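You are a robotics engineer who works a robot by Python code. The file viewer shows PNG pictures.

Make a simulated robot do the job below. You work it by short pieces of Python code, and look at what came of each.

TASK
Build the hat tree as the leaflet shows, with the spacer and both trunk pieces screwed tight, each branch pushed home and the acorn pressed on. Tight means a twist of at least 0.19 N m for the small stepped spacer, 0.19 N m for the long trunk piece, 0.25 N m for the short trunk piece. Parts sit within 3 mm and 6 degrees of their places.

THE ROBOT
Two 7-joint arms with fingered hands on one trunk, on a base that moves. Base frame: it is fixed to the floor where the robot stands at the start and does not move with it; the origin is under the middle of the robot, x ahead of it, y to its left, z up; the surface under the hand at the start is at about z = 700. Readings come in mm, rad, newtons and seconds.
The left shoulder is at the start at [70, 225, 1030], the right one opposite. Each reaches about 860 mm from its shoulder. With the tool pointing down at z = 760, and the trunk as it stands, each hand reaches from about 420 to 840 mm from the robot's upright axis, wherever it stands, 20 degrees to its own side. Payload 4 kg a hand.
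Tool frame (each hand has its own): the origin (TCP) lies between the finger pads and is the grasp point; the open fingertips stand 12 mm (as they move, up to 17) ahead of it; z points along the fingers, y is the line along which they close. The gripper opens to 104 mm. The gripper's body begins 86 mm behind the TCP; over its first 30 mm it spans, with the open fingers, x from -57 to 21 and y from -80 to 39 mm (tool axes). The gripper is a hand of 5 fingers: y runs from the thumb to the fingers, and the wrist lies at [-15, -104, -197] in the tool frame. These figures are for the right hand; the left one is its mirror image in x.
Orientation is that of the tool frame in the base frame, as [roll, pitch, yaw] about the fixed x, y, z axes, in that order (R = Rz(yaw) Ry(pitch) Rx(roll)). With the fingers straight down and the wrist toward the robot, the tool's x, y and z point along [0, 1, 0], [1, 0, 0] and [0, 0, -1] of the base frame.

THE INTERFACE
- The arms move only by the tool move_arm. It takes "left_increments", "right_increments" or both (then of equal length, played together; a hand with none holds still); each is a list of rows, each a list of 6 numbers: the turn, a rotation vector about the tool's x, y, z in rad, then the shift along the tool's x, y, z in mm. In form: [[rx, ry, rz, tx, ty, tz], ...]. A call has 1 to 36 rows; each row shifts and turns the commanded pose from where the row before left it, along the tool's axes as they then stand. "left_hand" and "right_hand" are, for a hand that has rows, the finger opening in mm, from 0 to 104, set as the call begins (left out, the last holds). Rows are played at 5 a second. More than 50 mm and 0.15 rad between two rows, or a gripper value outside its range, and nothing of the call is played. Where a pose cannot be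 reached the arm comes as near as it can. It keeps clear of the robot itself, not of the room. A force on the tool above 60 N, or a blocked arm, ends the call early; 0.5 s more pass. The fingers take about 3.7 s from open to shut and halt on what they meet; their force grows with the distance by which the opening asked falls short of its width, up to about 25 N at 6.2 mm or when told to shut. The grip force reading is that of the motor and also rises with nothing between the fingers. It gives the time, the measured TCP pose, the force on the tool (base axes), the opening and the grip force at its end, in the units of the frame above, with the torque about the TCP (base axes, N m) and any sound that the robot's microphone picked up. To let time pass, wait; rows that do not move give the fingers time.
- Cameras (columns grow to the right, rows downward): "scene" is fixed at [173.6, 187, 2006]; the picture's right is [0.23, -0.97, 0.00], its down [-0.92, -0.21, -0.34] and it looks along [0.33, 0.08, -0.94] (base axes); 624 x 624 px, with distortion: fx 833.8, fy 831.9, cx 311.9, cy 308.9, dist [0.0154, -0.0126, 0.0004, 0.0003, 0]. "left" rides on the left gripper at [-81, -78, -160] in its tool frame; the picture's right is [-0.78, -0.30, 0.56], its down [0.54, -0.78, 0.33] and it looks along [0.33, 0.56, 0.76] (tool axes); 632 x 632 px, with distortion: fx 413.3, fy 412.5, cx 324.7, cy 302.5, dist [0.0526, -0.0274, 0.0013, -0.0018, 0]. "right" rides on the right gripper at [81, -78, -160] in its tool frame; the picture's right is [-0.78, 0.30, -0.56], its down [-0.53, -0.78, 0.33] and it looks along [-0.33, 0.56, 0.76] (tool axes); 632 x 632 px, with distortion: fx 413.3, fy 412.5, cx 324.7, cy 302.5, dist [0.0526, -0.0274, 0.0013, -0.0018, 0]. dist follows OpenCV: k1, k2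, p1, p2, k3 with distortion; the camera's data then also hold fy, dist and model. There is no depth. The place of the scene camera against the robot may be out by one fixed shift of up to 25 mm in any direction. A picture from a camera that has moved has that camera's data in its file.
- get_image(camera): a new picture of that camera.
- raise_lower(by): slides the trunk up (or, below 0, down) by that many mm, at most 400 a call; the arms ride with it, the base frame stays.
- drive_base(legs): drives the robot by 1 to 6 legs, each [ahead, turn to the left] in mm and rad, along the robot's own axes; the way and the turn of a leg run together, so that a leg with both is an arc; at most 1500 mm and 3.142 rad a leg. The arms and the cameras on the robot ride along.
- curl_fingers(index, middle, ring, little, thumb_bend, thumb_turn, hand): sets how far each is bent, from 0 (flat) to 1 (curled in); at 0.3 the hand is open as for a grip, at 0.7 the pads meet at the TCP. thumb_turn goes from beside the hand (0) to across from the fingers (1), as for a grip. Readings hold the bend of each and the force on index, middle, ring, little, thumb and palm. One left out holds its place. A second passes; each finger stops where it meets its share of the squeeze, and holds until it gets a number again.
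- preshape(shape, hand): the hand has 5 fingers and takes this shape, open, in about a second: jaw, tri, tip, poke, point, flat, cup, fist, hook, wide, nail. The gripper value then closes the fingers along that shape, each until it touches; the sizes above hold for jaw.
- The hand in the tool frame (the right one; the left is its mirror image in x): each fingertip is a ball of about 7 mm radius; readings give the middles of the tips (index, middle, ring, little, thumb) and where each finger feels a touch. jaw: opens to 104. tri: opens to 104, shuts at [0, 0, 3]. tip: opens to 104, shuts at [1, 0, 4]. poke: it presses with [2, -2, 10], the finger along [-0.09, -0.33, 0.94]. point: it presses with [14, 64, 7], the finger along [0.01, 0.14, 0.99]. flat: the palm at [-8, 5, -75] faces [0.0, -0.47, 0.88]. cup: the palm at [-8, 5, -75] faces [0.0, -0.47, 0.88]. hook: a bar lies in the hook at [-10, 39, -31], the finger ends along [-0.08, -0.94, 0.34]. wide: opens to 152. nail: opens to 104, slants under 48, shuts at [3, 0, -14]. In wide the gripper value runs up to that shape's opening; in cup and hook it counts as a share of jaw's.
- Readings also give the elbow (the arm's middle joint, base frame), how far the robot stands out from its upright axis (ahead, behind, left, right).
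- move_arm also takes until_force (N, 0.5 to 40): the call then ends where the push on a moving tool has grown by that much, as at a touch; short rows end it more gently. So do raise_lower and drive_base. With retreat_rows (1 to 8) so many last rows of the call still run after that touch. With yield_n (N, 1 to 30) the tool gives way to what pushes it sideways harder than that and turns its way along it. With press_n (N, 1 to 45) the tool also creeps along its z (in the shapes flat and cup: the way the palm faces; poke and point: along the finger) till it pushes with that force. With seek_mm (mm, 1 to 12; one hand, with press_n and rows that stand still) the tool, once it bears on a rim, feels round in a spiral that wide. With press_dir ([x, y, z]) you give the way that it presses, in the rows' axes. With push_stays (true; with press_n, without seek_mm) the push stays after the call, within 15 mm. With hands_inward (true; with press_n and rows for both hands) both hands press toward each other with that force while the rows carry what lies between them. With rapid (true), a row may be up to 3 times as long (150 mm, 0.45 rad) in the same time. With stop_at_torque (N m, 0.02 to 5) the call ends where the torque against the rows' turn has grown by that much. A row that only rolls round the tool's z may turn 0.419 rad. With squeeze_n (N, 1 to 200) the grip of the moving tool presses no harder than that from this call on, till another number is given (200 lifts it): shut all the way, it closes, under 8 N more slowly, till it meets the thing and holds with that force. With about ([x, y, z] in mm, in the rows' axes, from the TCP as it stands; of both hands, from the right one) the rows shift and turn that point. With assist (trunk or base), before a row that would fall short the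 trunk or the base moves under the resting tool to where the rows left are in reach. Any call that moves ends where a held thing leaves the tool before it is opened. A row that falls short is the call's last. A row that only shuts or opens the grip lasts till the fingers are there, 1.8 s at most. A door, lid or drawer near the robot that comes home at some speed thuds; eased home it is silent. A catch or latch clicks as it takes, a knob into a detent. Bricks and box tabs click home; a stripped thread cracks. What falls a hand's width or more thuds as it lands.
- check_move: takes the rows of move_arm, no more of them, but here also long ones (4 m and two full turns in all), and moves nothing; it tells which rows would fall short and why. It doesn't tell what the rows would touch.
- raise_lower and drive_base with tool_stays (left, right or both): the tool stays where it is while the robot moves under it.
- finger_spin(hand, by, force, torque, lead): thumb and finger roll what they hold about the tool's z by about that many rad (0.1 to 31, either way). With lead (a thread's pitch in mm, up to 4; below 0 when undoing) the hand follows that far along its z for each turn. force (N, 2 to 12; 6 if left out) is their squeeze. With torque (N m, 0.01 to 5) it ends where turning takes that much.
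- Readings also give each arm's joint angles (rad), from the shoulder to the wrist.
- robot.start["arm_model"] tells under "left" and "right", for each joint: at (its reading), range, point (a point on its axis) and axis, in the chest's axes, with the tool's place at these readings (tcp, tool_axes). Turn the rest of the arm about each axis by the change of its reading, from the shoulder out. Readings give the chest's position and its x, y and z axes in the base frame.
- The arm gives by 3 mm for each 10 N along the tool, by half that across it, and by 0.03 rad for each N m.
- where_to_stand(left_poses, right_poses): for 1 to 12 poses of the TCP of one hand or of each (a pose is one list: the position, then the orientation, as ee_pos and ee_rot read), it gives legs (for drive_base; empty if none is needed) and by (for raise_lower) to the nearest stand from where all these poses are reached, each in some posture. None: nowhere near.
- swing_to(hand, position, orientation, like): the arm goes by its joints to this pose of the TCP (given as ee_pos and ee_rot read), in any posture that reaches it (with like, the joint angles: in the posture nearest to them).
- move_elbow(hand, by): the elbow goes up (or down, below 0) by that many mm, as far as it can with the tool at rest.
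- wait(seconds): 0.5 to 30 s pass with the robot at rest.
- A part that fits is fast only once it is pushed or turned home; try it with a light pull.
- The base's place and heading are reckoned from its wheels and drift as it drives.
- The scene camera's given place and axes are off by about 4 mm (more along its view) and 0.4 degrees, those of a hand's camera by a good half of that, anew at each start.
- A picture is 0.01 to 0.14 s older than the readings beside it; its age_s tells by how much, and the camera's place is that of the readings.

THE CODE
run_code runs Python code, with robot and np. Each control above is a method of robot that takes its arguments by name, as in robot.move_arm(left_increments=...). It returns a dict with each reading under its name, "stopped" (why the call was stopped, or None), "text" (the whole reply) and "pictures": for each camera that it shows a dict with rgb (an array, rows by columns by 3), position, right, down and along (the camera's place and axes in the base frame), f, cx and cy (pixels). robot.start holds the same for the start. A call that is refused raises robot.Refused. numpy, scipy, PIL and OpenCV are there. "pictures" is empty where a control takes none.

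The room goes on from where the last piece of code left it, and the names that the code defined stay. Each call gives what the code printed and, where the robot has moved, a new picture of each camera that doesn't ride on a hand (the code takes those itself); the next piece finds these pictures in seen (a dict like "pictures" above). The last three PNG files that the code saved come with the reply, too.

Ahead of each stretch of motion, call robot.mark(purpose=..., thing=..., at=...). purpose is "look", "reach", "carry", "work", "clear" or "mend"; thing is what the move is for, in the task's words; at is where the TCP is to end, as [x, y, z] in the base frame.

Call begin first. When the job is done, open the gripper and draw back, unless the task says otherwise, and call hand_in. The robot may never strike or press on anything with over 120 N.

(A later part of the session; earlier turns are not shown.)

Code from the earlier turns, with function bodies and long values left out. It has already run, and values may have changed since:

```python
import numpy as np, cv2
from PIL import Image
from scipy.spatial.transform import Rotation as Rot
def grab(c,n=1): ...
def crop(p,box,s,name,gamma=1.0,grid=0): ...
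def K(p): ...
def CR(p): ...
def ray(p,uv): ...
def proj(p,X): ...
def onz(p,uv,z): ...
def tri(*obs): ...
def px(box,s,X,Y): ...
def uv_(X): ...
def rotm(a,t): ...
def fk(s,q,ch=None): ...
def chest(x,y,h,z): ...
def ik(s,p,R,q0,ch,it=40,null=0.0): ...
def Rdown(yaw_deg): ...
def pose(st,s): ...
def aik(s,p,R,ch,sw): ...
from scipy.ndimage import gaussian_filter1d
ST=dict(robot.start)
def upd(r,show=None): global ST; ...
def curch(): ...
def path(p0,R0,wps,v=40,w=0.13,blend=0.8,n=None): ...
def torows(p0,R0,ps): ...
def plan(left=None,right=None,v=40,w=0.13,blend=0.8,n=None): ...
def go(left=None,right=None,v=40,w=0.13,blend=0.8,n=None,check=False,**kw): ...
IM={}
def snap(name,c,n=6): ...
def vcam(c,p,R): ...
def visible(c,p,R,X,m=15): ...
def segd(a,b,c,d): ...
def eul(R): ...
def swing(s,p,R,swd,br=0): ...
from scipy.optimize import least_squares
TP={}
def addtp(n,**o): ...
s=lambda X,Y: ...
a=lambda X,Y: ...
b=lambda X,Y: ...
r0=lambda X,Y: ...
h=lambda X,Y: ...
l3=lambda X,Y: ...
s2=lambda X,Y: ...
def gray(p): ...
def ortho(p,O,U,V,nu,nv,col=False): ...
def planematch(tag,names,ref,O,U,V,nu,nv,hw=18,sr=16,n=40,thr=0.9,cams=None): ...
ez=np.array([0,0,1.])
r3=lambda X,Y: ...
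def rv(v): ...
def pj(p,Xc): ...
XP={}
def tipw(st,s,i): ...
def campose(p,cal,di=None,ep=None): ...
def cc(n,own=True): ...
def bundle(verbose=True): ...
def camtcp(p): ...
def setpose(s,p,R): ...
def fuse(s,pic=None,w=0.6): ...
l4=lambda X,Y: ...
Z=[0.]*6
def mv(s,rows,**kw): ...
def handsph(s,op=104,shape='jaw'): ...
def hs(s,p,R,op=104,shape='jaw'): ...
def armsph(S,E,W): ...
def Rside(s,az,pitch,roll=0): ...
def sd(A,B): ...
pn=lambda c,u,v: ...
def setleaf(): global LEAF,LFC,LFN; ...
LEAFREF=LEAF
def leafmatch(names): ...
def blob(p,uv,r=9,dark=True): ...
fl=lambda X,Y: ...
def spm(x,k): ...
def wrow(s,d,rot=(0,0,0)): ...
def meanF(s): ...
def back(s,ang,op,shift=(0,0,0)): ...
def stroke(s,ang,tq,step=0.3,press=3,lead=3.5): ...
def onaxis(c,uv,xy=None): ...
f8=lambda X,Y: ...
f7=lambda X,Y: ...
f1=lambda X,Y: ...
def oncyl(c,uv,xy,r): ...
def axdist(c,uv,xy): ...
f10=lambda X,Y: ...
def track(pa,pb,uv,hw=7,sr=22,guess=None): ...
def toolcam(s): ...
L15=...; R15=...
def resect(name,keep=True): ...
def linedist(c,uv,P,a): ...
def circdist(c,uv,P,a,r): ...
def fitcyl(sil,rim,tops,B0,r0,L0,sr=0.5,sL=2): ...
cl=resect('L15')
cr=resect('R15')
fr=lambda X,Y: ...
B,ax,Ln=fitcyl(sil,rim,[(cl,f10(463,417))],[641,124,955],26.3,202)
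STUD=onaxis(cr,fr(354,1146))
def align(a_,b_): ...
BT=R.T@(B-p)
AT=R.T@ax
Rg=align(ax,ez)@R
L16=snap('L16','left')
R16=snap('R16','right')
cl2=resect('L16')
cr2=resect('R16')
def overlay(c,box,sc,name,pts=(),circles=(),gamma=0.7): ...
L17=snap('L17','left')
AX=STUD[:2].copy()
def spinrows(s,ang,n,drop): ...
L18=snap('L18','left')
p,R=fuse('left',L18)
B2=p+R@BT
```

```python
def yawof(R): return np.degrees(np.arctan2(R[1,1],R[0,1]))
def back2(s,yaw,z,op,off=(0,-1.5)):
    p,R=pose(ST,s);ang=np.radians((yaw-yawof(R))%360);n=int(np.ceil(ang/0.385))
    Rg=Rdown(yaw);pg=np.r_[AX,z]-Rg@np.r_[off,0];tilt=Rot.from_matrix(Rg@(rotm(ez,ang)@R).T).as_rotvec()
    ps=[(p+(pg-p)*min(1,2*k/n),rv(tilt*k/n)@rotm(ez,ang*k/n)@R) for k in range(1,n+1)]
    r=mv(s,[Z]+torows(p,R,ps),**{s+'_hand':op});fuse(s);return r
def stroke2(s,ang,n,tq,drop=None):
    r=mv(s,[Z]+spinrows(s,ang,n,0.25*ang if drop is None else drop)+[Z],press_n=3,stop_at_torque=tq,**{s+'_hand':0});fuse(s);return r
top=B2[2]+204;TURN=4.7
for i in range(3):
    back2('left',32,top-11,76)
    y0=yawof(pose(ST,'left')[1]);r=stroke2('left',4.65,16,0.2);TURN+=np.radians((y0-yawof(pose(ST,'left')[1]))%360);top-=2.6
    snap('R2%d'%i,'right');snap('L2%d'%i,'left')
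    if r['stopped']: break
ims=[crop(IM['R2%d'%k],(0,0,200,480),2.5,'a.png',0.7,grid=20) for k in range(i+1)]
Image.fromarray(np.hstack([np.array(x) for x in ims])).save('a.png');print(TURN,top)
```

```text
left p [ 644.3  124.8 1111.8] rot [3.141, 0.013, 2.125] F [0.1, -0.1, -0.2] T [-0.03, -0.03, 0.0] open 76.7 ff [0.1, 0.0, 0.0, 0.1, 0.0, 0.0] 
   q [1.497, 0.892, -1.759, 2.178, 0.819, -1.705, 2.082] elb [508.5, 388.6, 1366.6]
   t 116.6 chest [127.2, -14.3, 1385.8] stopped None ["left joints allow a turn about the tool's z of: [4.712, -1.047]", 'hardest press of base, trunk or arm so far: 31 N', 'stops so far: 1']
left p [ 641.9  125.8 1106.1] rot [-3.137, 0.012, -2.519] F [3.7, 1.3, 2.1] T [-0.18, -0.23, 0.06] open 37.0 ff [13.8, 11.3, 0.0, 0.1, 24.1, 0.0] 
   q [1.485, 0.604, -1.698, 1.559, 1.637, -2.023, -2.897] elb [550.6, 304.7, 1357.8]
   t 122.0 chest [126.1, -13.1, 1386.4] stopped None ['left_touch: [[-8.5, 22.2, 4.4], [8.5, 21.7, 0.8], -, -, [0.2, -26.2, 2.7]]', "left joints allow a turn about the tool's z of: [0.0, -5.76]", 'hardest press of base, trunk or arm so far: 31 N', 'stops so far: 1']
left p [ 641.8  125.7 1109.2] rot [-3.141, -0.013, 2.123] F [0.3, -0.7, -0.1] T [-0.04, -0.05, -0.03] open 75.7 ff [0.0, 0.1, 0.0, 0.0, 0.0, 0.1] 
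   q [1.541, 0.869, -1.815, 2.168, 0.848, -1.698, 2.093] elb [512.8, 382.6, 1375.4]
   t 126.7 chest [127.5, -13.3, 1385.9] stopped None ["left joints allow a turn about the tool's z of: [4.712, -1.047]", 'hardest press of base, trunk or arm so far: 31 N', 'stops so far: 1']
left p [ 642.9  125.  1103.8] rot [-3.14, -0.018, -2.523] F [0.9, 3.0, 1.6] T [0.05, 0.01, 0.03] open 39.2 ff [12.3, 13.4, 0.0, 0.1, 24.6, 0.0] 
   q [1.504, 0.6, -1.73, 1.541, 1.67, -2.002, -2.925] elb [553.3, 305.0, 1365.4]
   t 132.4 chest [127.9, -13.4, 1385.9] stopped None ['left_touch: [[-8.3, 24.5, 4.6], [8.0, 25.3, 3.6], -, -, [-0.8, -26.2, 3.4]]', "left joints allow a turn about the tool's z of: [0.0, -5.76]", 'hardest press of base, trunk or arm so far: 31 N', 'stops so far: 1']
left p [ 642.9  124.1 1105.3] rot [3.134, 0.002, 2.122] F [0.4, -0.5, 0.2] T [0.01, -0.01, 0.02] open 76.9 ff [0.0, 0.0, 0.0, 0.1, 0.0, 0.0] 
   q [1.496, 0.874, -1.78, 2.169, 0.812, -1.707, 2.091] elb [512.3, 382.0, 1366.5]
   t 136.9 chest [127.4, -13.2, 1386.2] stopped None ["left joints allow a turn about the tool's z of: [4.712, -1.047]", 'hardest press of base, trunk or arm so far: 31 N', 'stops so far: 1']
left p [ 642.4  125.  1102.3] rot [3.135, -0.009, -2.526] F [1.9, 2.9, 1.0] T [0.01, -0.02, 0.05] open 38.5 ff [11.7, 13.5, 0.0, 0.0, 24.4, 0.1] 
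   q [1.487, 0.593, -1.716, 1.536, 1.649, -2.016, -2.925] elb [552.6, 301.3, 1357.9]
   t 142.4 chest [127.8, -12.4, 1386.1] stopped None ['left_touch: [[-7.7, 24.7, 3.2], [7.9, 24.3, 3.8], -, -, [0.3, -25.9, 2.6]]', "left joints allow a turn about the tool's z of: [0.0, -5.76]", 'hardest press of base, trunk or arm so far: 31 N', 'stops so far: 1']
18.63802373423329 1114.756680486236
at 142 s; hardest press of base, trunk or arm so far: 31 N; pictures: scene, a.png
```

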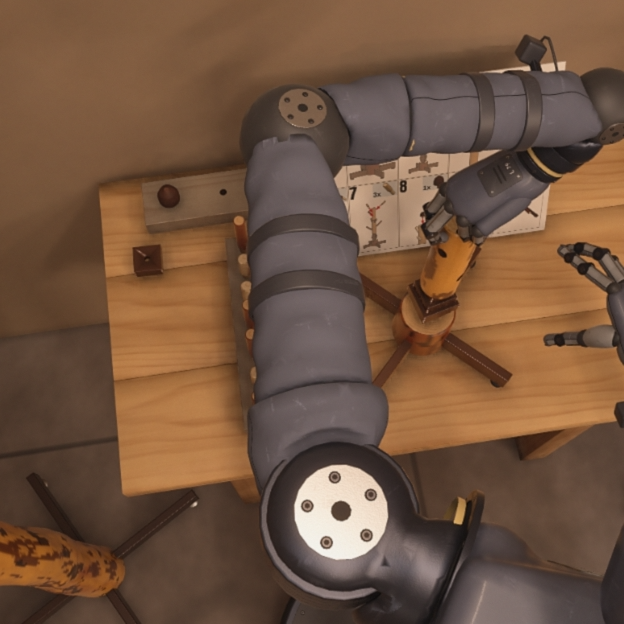

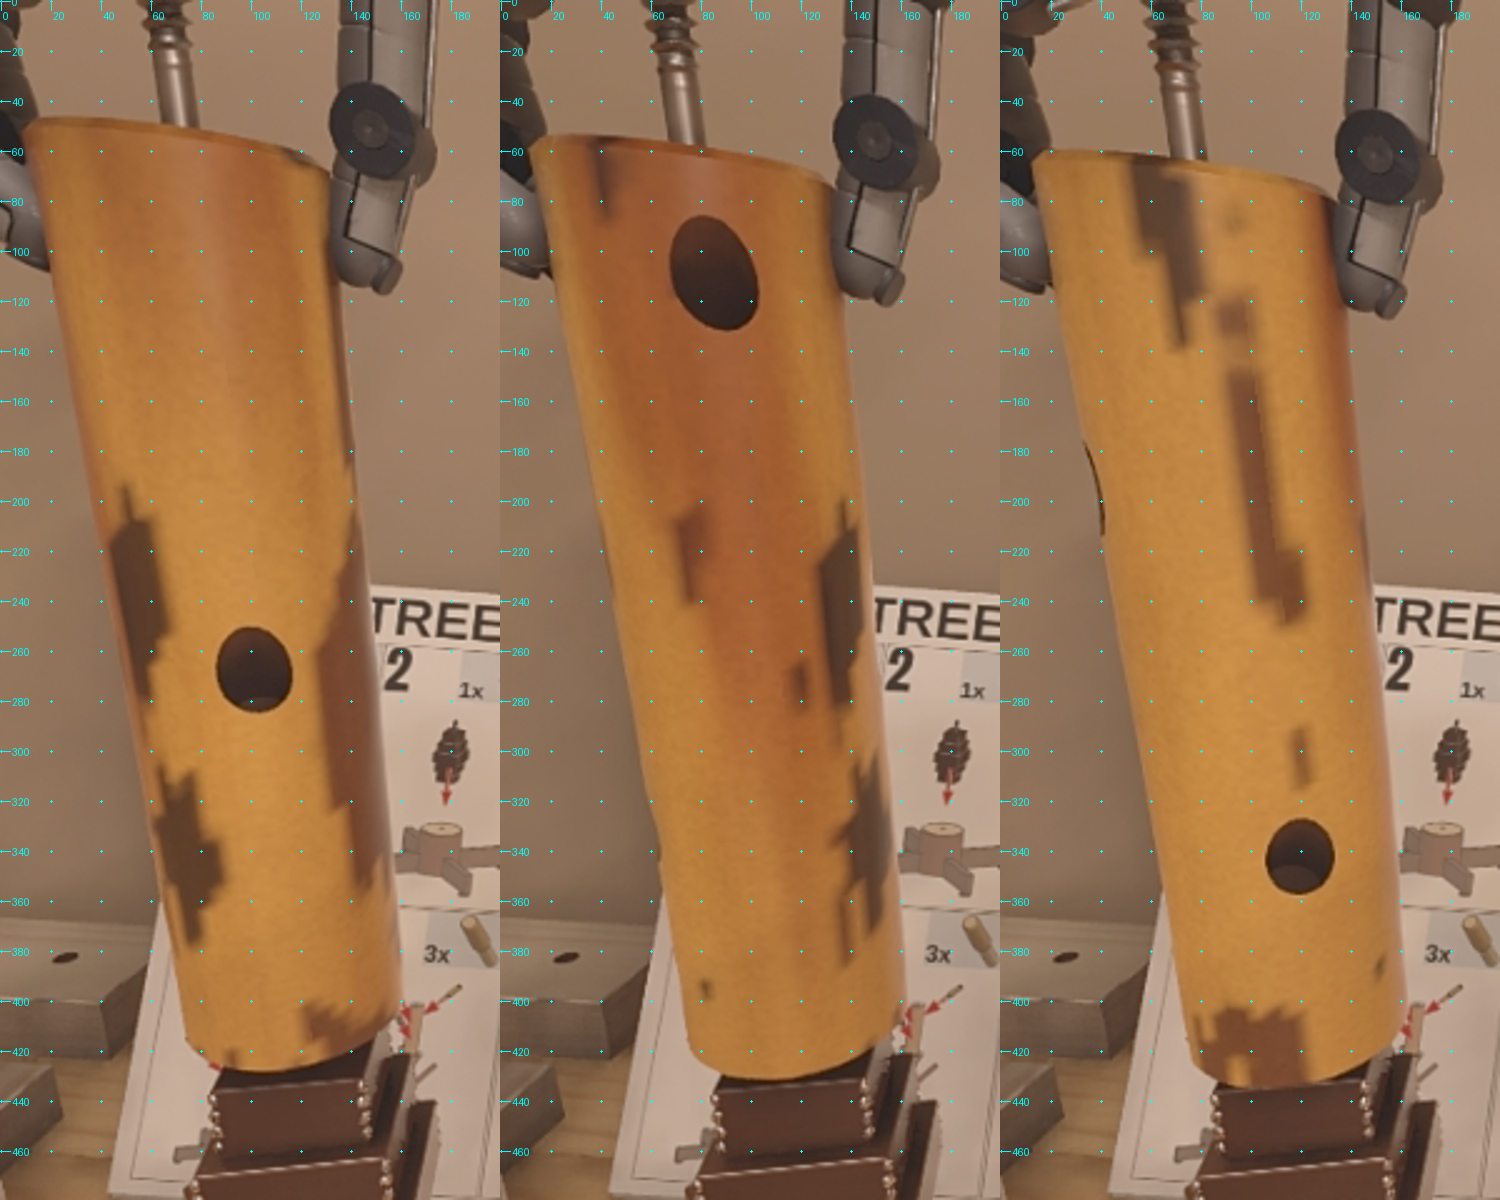

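```python
def holecontour(p,uv,r=30):
    g=cv2.GaussianBlur(p['rgb'][...,0].astype(np.float32),(0,0),0.6);x,y=int(round(uv[0])),int(round(uv[1]));k=6
    w=cv2.resize(cv2.getRectSubPix(g,(2*r+1,2*r+1),(float(x),float(y))),None,fx=k,fy=k,interpolation=cv2.INTER_CUBIC);c0=(r+.5)*k-.5
    out=[]
    for t in np.linspace(0,2*np.pi,48,endpoint=False):
        rr=np.arange(2*k,(r-1)*k);v=cv2.remap(w,(c0+rr*np.cos(t)).astype(np.float32)[None],(c0+rr*np.sin(t)).astype(np.float32)[None],cv2.INTER_LINEAR)[0]
        d=gaussian_filter1d(v,3,order=1);i0=np.argmax(d>0.45*d.max());i=i0+np.argmax(d[i0:i0+2*k]);out.append([x+rr[i]/k*np.cos(t),y+rr[i]/k*np.sin(t)])
    return np.array(out)
def hdir(az,el): return np.array([np.cos(az)*np.cos(el),np.sin(az)*np.cos(el),np.sin(el)])
def fithole(c,uv,xy,Rt=25.4,r=30):
    C=holecontour(c,uv,r);X=np.array([oncyl(c,u,xy,Rt)[0] for u in C]);m=X.mean(0)
    def f(x):
        d=hdir(x[0],x[1]);P_=np.r_[xy[:2]+Rt*hdir(x[0],0)[:2],x[2]];return np.linalg.norm(np.cross(X-P_,d),axis=1)-x[3]
    sol=least_squares(f,[np.arctan2(m[1]-xy[1],m[0]-xy[0]),.7,m[2],7],loss='cauchy',f_scale=0.1);x=sol.x
    print('az %.1f el %.1f z %.1f r %.2f rms %.2f'%(np.degrees(x[0]),np.degrees(x[1]),x[2],x[3],np.median(np.abs(sol.fun))));return x
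for n,u in (('R17',(106,326)),('R18',(85,185)),('R20',(101,267)),('R21',(85,108)),('R22',(119.5,342))):
    c_=resect(n);fithole(c_,u,AX)
cr=resect('R12')
print([onaxis(cr,h(*u),(np.r_[AX,0]+rotm(ez,np.radians(39))@np.array([sx*17.7,sy*17.7,0]))[:2]) for u,sx,sy in (((169,871),-1,1),((296,861),-1,-1),((309,800),1,-1),((202,806),1,1))])
```

```text
lf {'R17': 21}
R17 21 [-0.9 -1.   1.5  0.  -0.8 -0.2]
az -133.8 el 42.2 z 984.0 r 7.17 rms 0.02
lf {'R18': 21}
R18 21 [-1.  -1.   1.6  0.1 -0.7 -0.2]
az -135.2 el 42.2 z 1061.2 r 7.18 rms 0.04
lf {'R20': 21}
R20 21 [-0.8 -0.9  1.5  0.1 -0.8 -0.1]
az -129.7 el 42.2 z 1018.5 r 7.15 rms 0.04
lf {'R21': 21}
R21 21 [-1.  -1.   1.7  0.  -0.9 -0.1]
az -125.5 el 43.0 z 1096.1 r 7.18 rms 0.05
lf {'R22': 21}
R22 21 [-1.  -0.9  1.6  0.  -0.9 -0.1]
az -120.5 el 42.4 z 973.1 r 7.15 rms 0.03
lf {'R12': 29}
R12 29 [-1.8 -1.4  0.1  0.2  1.2  0. ]
[array([617.804, 126.205, 905.939]), array([640.76 ,  98.141, 903.872]), array([668.557, 120.135, 903.715]), array([646.998, 147.263, 905.416])]
at 142 s; hardest press of base, trunk or arm so far: 31 N; pictures: none, as the robot has not moved
```

```python
def back3(s,ang,z,op,off=(0,-1.0),gain=0.4):
    p,R=pose(ST,s);n=int(np.ceil(ang/0.385));Rg=Rdown(yawof(R)+np.degrees(ang));pg=np.r_[AX,z]-Rg@np.r_[off,0];tilt=gain*Rot.from_matrix(Rg@(rotm(ez,ang)@R).T).as_rotvec()
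    ps=[(p+(pg-p)*min(1,2*k/n),rv(tilt*k/n)@rotm(ez,ang*k/n)@R) for k in range(1,n+1)]
    r=mv(s,[Z]+torows(p,R,ps),**{s+'_hand':op});fuse(s);return r
back3('left',4.65,top-11,76);r=stroke2('left',4.65,17,0.16);top-=2.6
snap('R23','right');c_=resect('R23');fithole(c_,proj(c_,np.r_[AX+25.4*hdir(np.radians(-117+90-90),0)[:2],1050]),AX)
if not r['stopped']:
    back3('left',4.65,top-11,76);r=stroke2('left',3.4,34,0.15)
R24=snap('R24','right');crop(R24,(0,0,330,632),2,'a.png',0.7,grid=20)
```

```text
left p [ 644.1  123.4 1102.5] rot [3.13, -0.004, 2.126] F [0.1, 0.5, 0.1] T [-0.01, -0.05, -0.01] open 77.0 ff [0.0, 0.2, 0.0, 0.0, 0.0, 0.0] 
   q [1.511, 0.864, -1.806, 2.162, 0.813, -1.703, 2.105] elb [512.8, 379.7, 1368.4]
   t 146.9 chest [126.6, -12.0, 1385.4] stopped None ["left joints allow a turn about the tool's z of: [4.712, -1.047]", 'hardest press of base, trunk or arm so far: 31 N', 'stops so far: 1']
left p [ 643.8  125.9 1097.7] rot [3.125, -0.009, -2.524] F [1.1, 3.5, 3.0] T [-0.09, -0.07, 0.06] open 38.4 ff [13.1, 13.4, 0.0, 0.1, 24.4, 0.1] 
   q [1.497, 0.588, -1.742, 1.527, 1.66, -2.004, -2.929] elb [554.8, 300.6, 1362.6]
   t 152.9 chest [126.5, -12.5, 1385.2] stopped None ['left_touch: [[-7.9, 21.1, 3.7], [8.7, 23.2, 3.6], -, -, [0.9, -27.1, 3.1]]', "left joints allow a turn about the tool's z of: [0.0, -5.76]", 'hardest press of base, trunk or arm so far: 31 N', 'stops so far: 1']
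lf {'R23': 21}
R23 21 [-1.1 -0.8  0.5  0.9  0.4 -1. ]
az -117.8 el 42.6 z 1050.4 r 7.13 rms 0.05
left p [ 643.6  121.2 1101.4] rot [3.124, -0.003, 2.123] F [0.2, 0.0, 0.1] T [-0.03, -0.01, -0.01] open 77.4 ff [0.0, 0.1, 0.0, 0.1, 0.0, 0.1] 
   q [1.475, 0.862, -1.77, 2.169, 0.792, -1.724, 2.098] elb [515.9, 378.8, 1362.1]
   t 157.3 chest [128.0, -12.8, 1384.4] stopped None ["left joints allow a turn about the tool's z of: [4.712, -1.047]", 'hardest press of base, trunk or arm so far: 31 N', 'stops so far: 1']
left p [ 639.2  125.3 1099.4] rot [3.129, -0.008, 0.515] F [-1.0, -0.2, 1.1] T [0.0, 0.06, 0.1] open 39.8 ff [12.4, 12.4, 0.0, 0.1, 25.2, 0.0] 
   q [1.581, 1.243, -1.88, 2.035, 1.471, -0.644, -0.065] elb [426.2, 470.0, 1380.5]
   t 163.5 chest [126.9, -12.9, 1386.3] stopped stopped in row 18 (left hand): the torque grew by the amount asked; the commanded pose is now the measured one ['left_touch: [[-8.0, 24.9, 3.9], [8.7, 26.5, 4.1], -, -, [-2.0, -23.6, 3.1]]', "left joints allow a turn about the tool's z of: [3.142, -2.618]", 'hardest press of base, trunk or arm so far: 31 N', 'stops so far: 1', 'stopped in row 18 (left hand): the torque grew by the amount asked; the commanded pose is now the measured one']
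at 164 s; hardest press of base, trunk or arm so far: 31 N; pictures: scene, a.png
```

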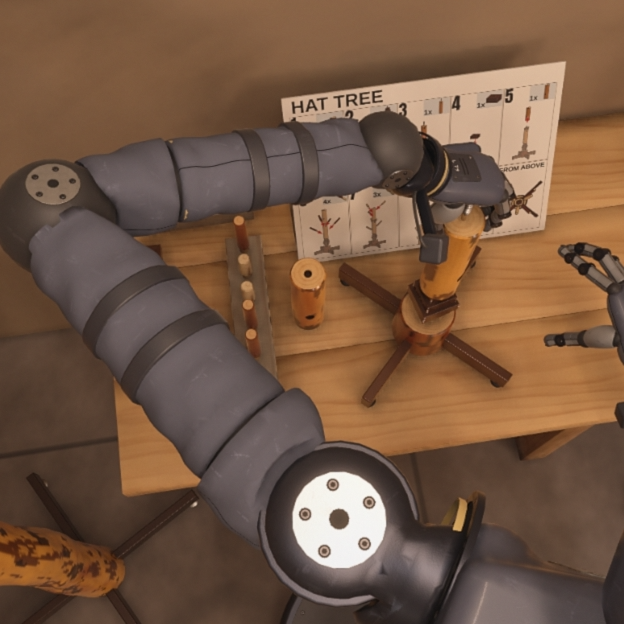

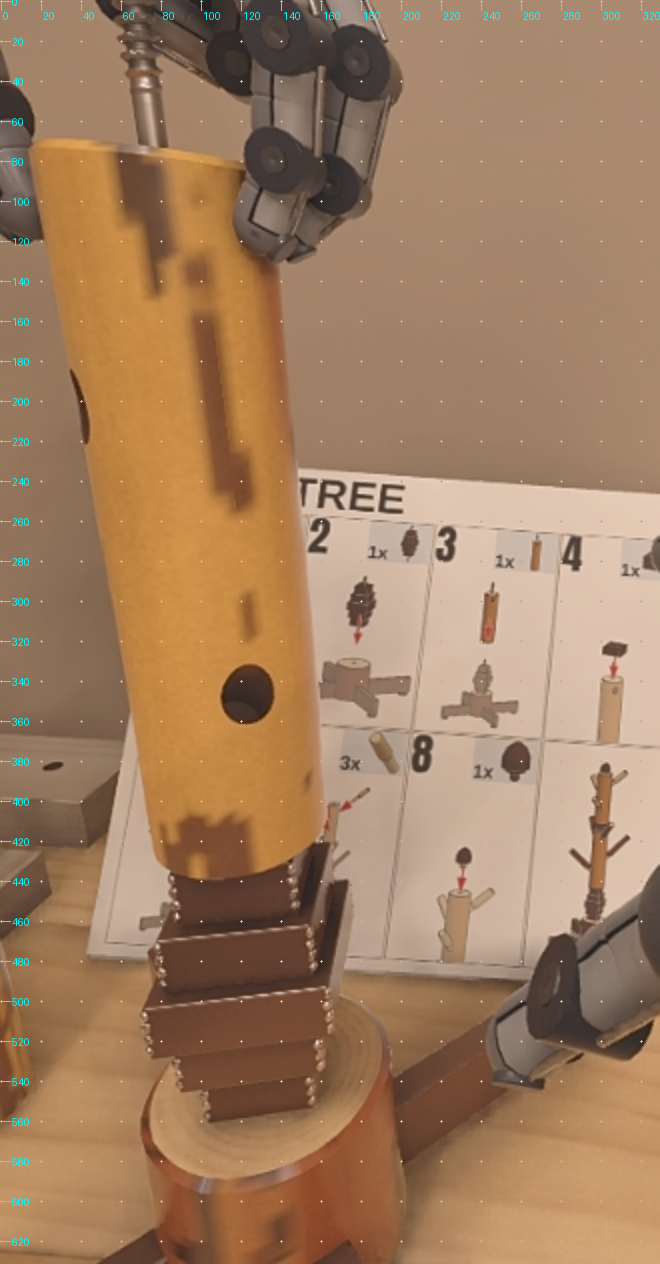

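```python
c_=resect('R24');fithole(c_,(123,346),AX)
r=mv('left',spinrows('left',0.9,30,0.3),stop_at_torque=0.19)
R25=snap('R25','right');c_=resect('R25');fithole(c_,(123,346),AX);crop(R25,(0,0,330,632),2,'a.png',0.7,grid=20)
crop(IM['L2'],(240,550,340,632),8,'b.png',0.6,grid=20);crop(IM['L3'],(300,545,410,632),8,'c.png',0.6,grid=20)
```

```text
lf {'R24': 21}
R24 21 [-1.9 -0.5  0.1 -0.   0.8 -0.2]
az -117.4 el 42.2 z 969.7 r 7.14 rms 0.03
left p [ 638.7  125.3 1099.4] rot [3.13, -0.004, 0.386] F [-1.0, 1.2, 0.2] T [0.02, 0.02, 0.28] open 39.5 ff [11.8, 12.8, 0.0, 0.0, 26.0, 0.0] 
   q [1.566, 1.23, -1.855, 1.986, 1.648, -0.67, -0.323] elb [428.4, 464.5, 1376.4]
   t 165.8 chest [126.7, -13.1, 1386.3] stopped stopped in row 6 (left hand): the torque grew by the amount asked; the commanded pose is now the measured one ['left_touch: [[-8.1, 24.4, 3.9], [9.2, 26.6, 4.4], -, -, [-0.1, -23.3, 2.6]]', "left joints allow a turn about the tool's z of: [2.967, -2.793]", 'hardest press of base, trunk or arm so far: 31 N', 'stops so far: 1', 'stopped in row 6 (left hand): the torque grew by the amount asked; the commanded pose is now the measured one']
lf {'R25': 21}
R25 21 [-1.9 -0.6  0.2 -0.   0.6 -0.2]
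az -124.6 el 42.6 z 969.6 r 7.14 rms 0.03
at 166 s; hardest press of base, trunk or arm so far: 31 N; pictures: scene, a.png, b.png, c.png
```

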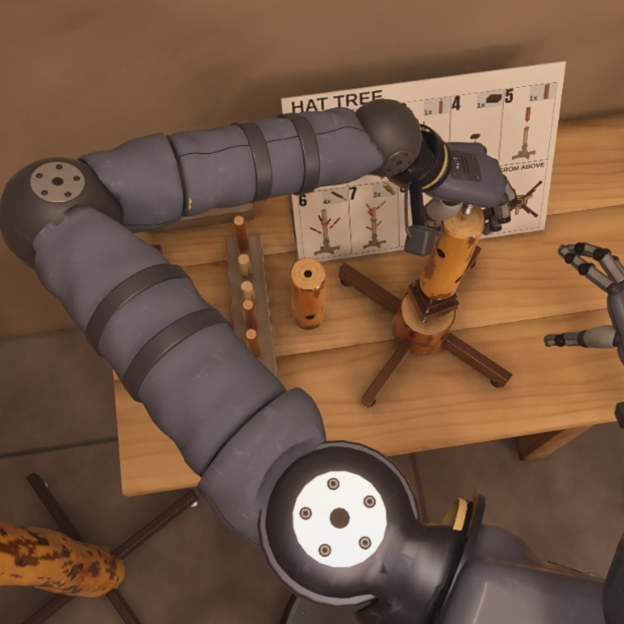

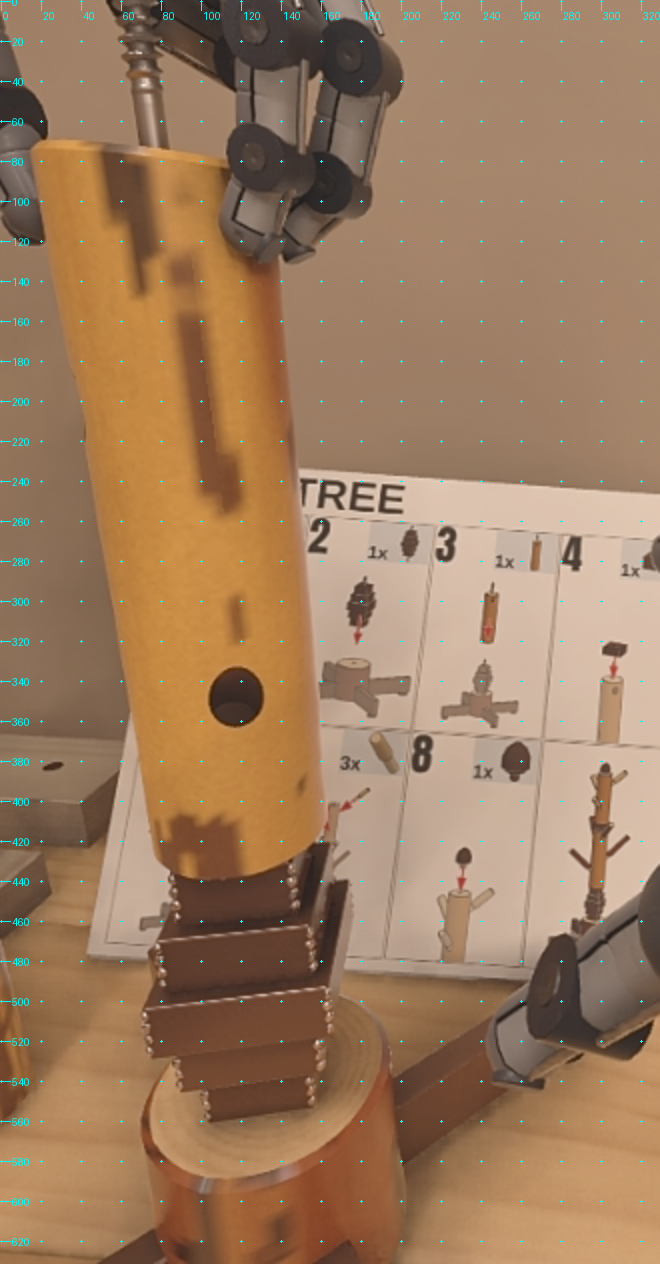

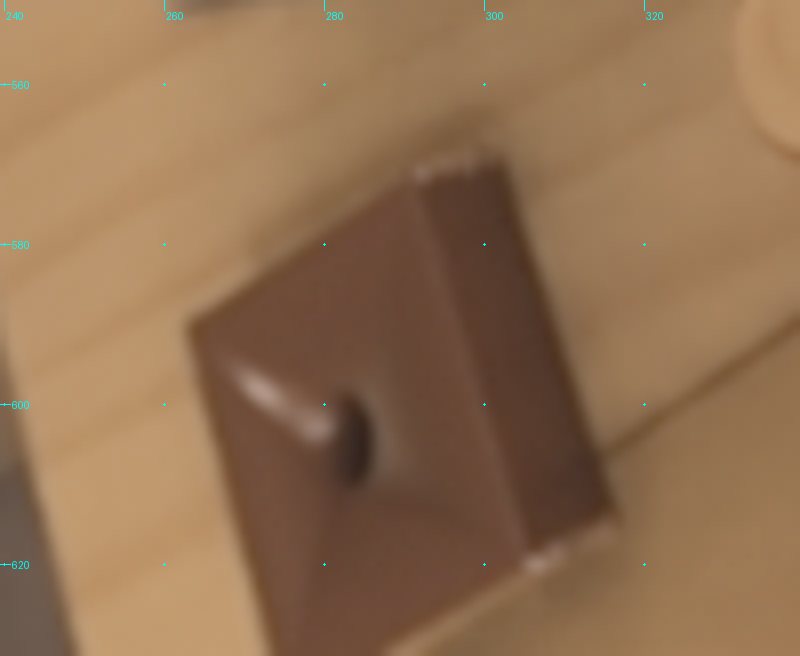

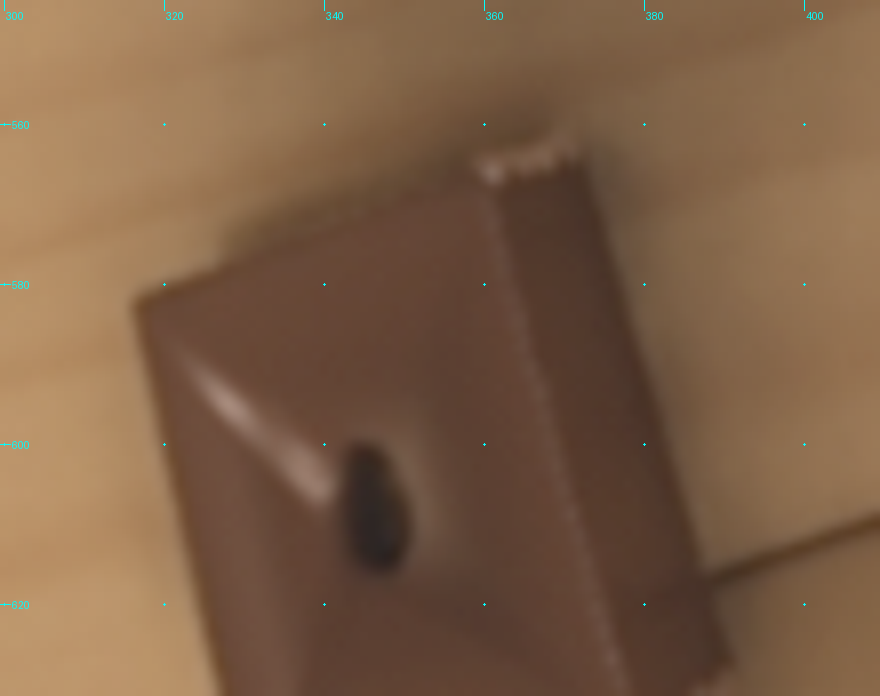

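```python
g2=lambda X,Y:px((240,550),8,X,Y);g3=lambda X,Y:px((300,545),8,X,Y)
addtp('colFL',L2=g2(188,324),L3=g3(133,301));addtp('colFR',L2=g2(412,172),L3=g3(485,180),S0=s(250,574));addtp('colNR',L2=g2(530,567),S0=s(256,694),L0=a(466,1040))
for k in('colFL','colFR','colNR'): XP[k],e=tri(*[(cc(i),u) for i,u in TP[k].items()]);print(k,XP[k],e)
print('bottom',onaxis(cc('L2'),g2(503,152),XP['colFR'][:2]),onaxis(cc('L3'),g3(580,148),XP['colFR'][:2]),onaxis(cc('L2'),g2(618,522),XP['colNR'][:2]))
COL=(XP['colFL']+XP['colNR'])/2;d=XP['colFL']-XP['colNR'];print(COL,np.linalg.norm(d)/1.414,np.degrees(np.arctan2(d[1],d[0]))-45)
O,U_,V_,_,_=LEAFREF
acc=[ortho(cc(n),O+190*U_+55*V_,U_/5,V_/5,1350,1400,col=True) for n in('L7','R0')]
Image.fromarray((255*(acc[0]/255.)**0.6).astype(np.uint8)).save('a.png');Image.fromarray((255*(acc[1]/255.)**0.6).astype(np.uint8)).save('b.png')
```

```text
colFL [666.873 616.999 721.677] [0.7, 0.7, 0.3, 0.3]
colFR [682.129 574.799 722.161] [0.7, 0.4, 0.3]
colNR [640.036 559.722 722.487] [0.6, 0.6, 0.2]
bottom [682.359 574.827 701.512] [681.944 574.739 702.02 ] [640.369 559.808 701.491]
[653.455 588.36  722.082] 44.736204208570754 19.894737244269322
at 166 s; hardest press of base, trunk or arm so far: 31 N; pictures: a.png, b.png
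```

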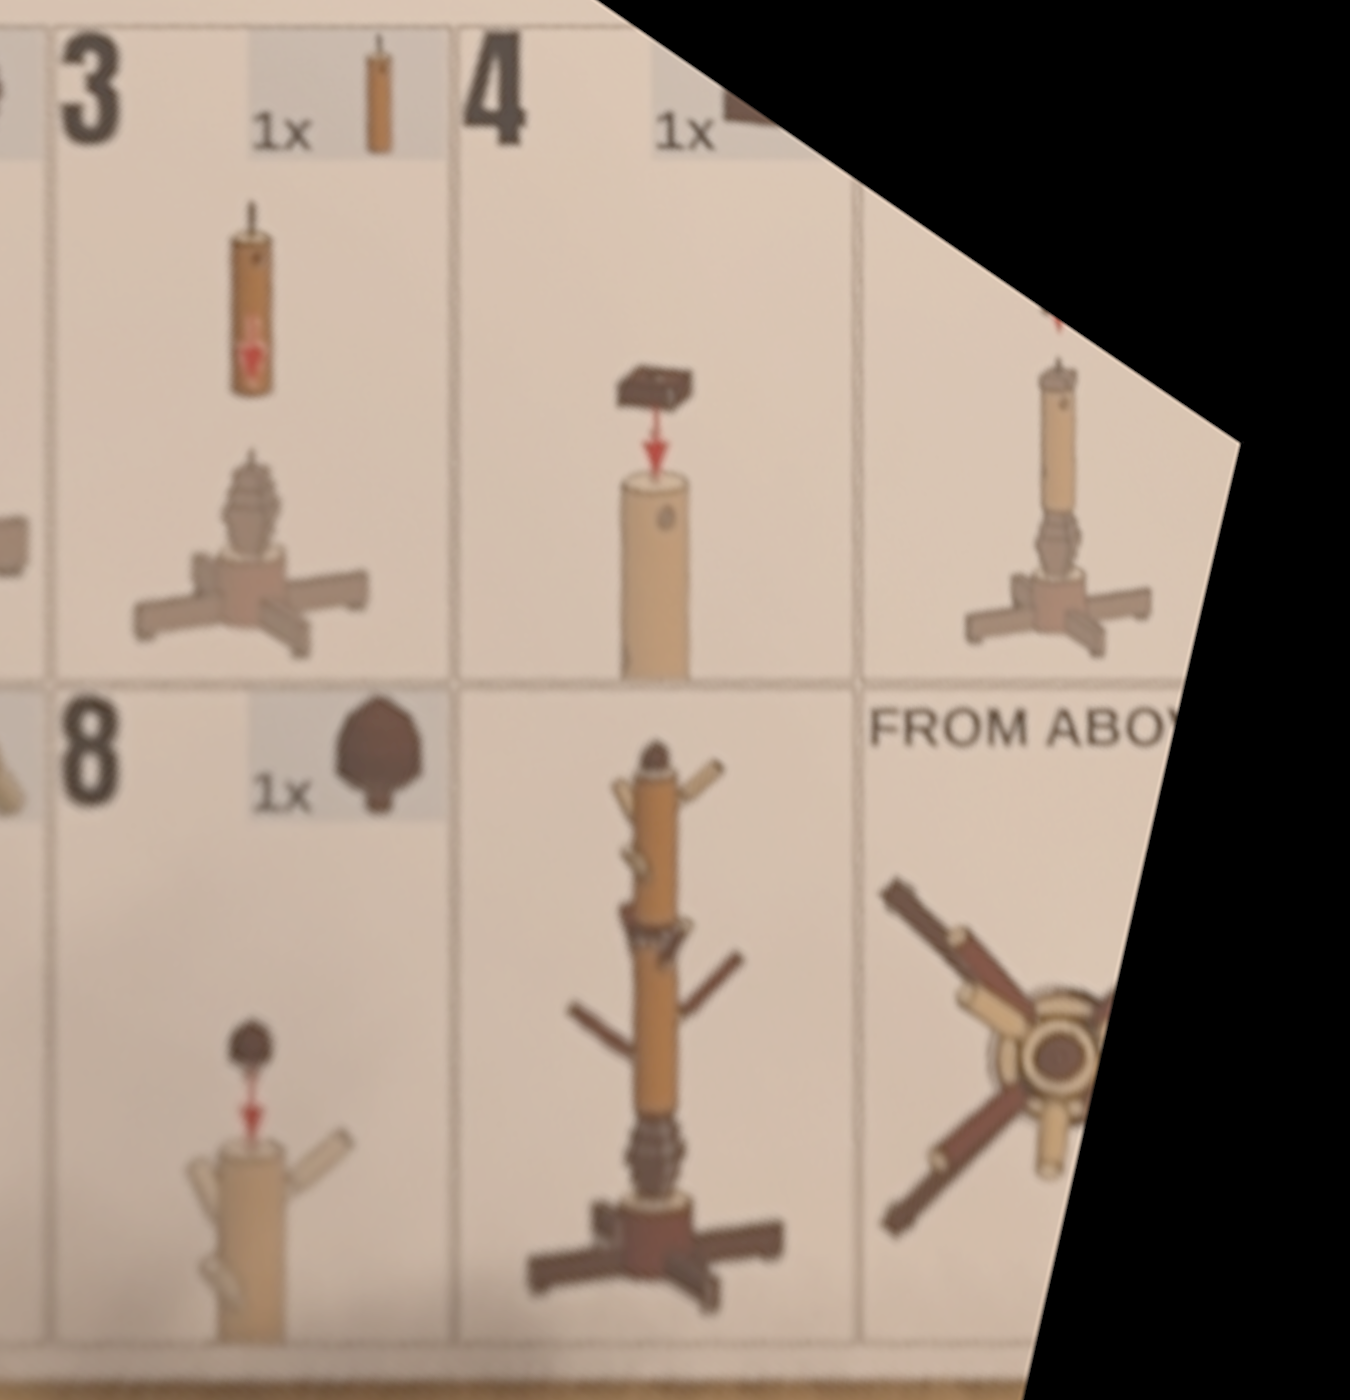

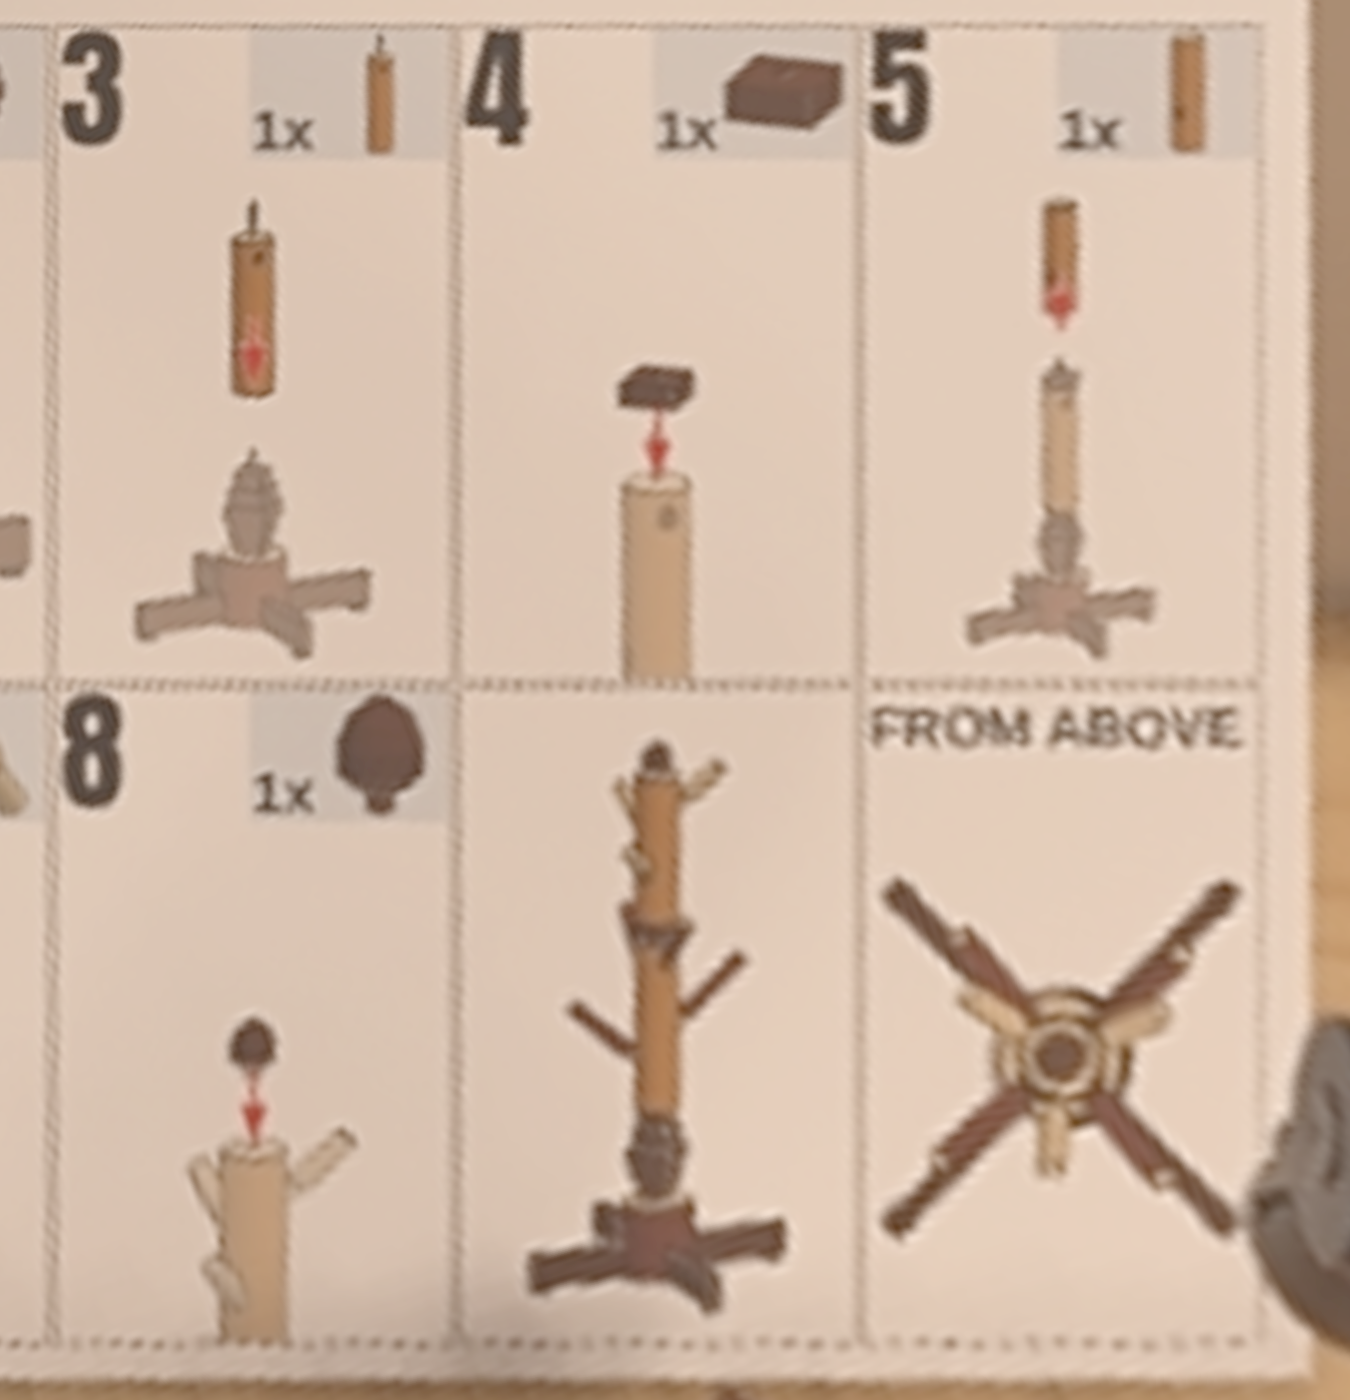

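```python
robot.mark(purpose='clear',thing='long trunk piece',at=[641,124,1190])
mv('left',[Z],left_hand=68)
p,R=fuse('left');gp=np.r_[COL[:2],716.5];Rg=Rdown(20)
robot.mark(purpose='reach',thing='square collar',at=list(gp))
W_=[(np.r_[p[:2],1205],R),([648,260,1190],Rdown(-40)),(np.r_[COL[:2],890],Rg)]
go(left=W_,blend=0.7)
upd(robot.raise_lower(by=-140),'both')
L26=snap('L26','left');p,R=fuse('left',L26);print(R.T@(COL-p));overlay(cc('L26'),(260,260,500,520),4.5,'a.png',[XP[k] for k in('colFL','colFR','colNR')]+[COL]);crop(L26,(0,0,632,632),2,'b.png',0.7,grid=50)
```

```text
left p [ 639.2  125.4 1099.2] rot [3.132, -0.003, 0.38] F [-0.5, -0.3, -1.4] T [0.0, -0.01, 0.06] open 69.9 ff [0.1, 0.0, 0.0, 0.1, 0.0, 0.0] 
   q [1.564, 1.229, -1.854, 1.983, 1.656, -0.672, -0.337] elb [428.4, 464.5, 1376.4]
   t 167.3 chest [127.2, -12.9, 1386.3] stopped None ['left_mean force: [-0.52, -0.04, 0.13]', 'right_mean force: [-0.1, 0.0, -0.14]', "left joints allow a turn about the tool's z of: [2.967, -2.793]", 'hardest press of base, trunk or arm so far: 31 N', 'stops so far: 1']
left p [651.8 589.3 889.2] rot [3.138, -0.004, 1.919] F [0.5, 0.5, -0.2] T [0.01, -0.03, 0.02] open 69.5 ff [0.0, 0.0, 0.0, 0.0, 0.0, 0.1] 
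   q [0.848, 1.372, -1.843, 1.089, 0.618, -0.042, 1.456] elb [362.6, 493.2, 1324.3]
   t 172.2 chest [127.2, -12.6, 1386.3] stopped None ["left joints allow a turn about the tool's z of: [0.873, -1.92]", 'hardest press of base, trunk or arm so far: 31 N', 'stops so far: 1']
   err left [-1.655  0.94  -0.8  ] [ 0.005 -0.002 -0.001]
left p [651.9 590.5 748.3] rot [3.137, -0.004, 1.919] F [-0.3, 0.0, -0.3] T [0.02, 0.0, 0.0] open 69.5 ff [0.1, 0.0, 0.0, 0.0, 0.1, 0.1] 
   q [0.913, 1.37, -1.927, 1.089, 0.332, -0.035, 1.765] elb [367.4, 493.1, 1188.5]
right p [625.9 -23.2 850. ] rot [2.413, -0.602, 2.135] F [0.2, 0.2, -1.2] T [-0.03, -0.03, -0.02] open 103.9 ff [0.0, 0.0, 0.0, 0.0, 0.1, 0.0] 
   q [0.208, 0.283, -0.794, 1.587, 1.091, -0.173, -0.147] elb [213.5, -343.1, 934.1]
   t 174.4 chest [125.6, -13.8, 1244.8] stopped None ['hardest press of base, trunk or arm so far: 31 N', 'stops so far: 1']
[-1.937  0.732 26.587]
at 174 s; hardest press of base, trunk or arm so far: 31 N; pictures: scene, a.png, b.png
```

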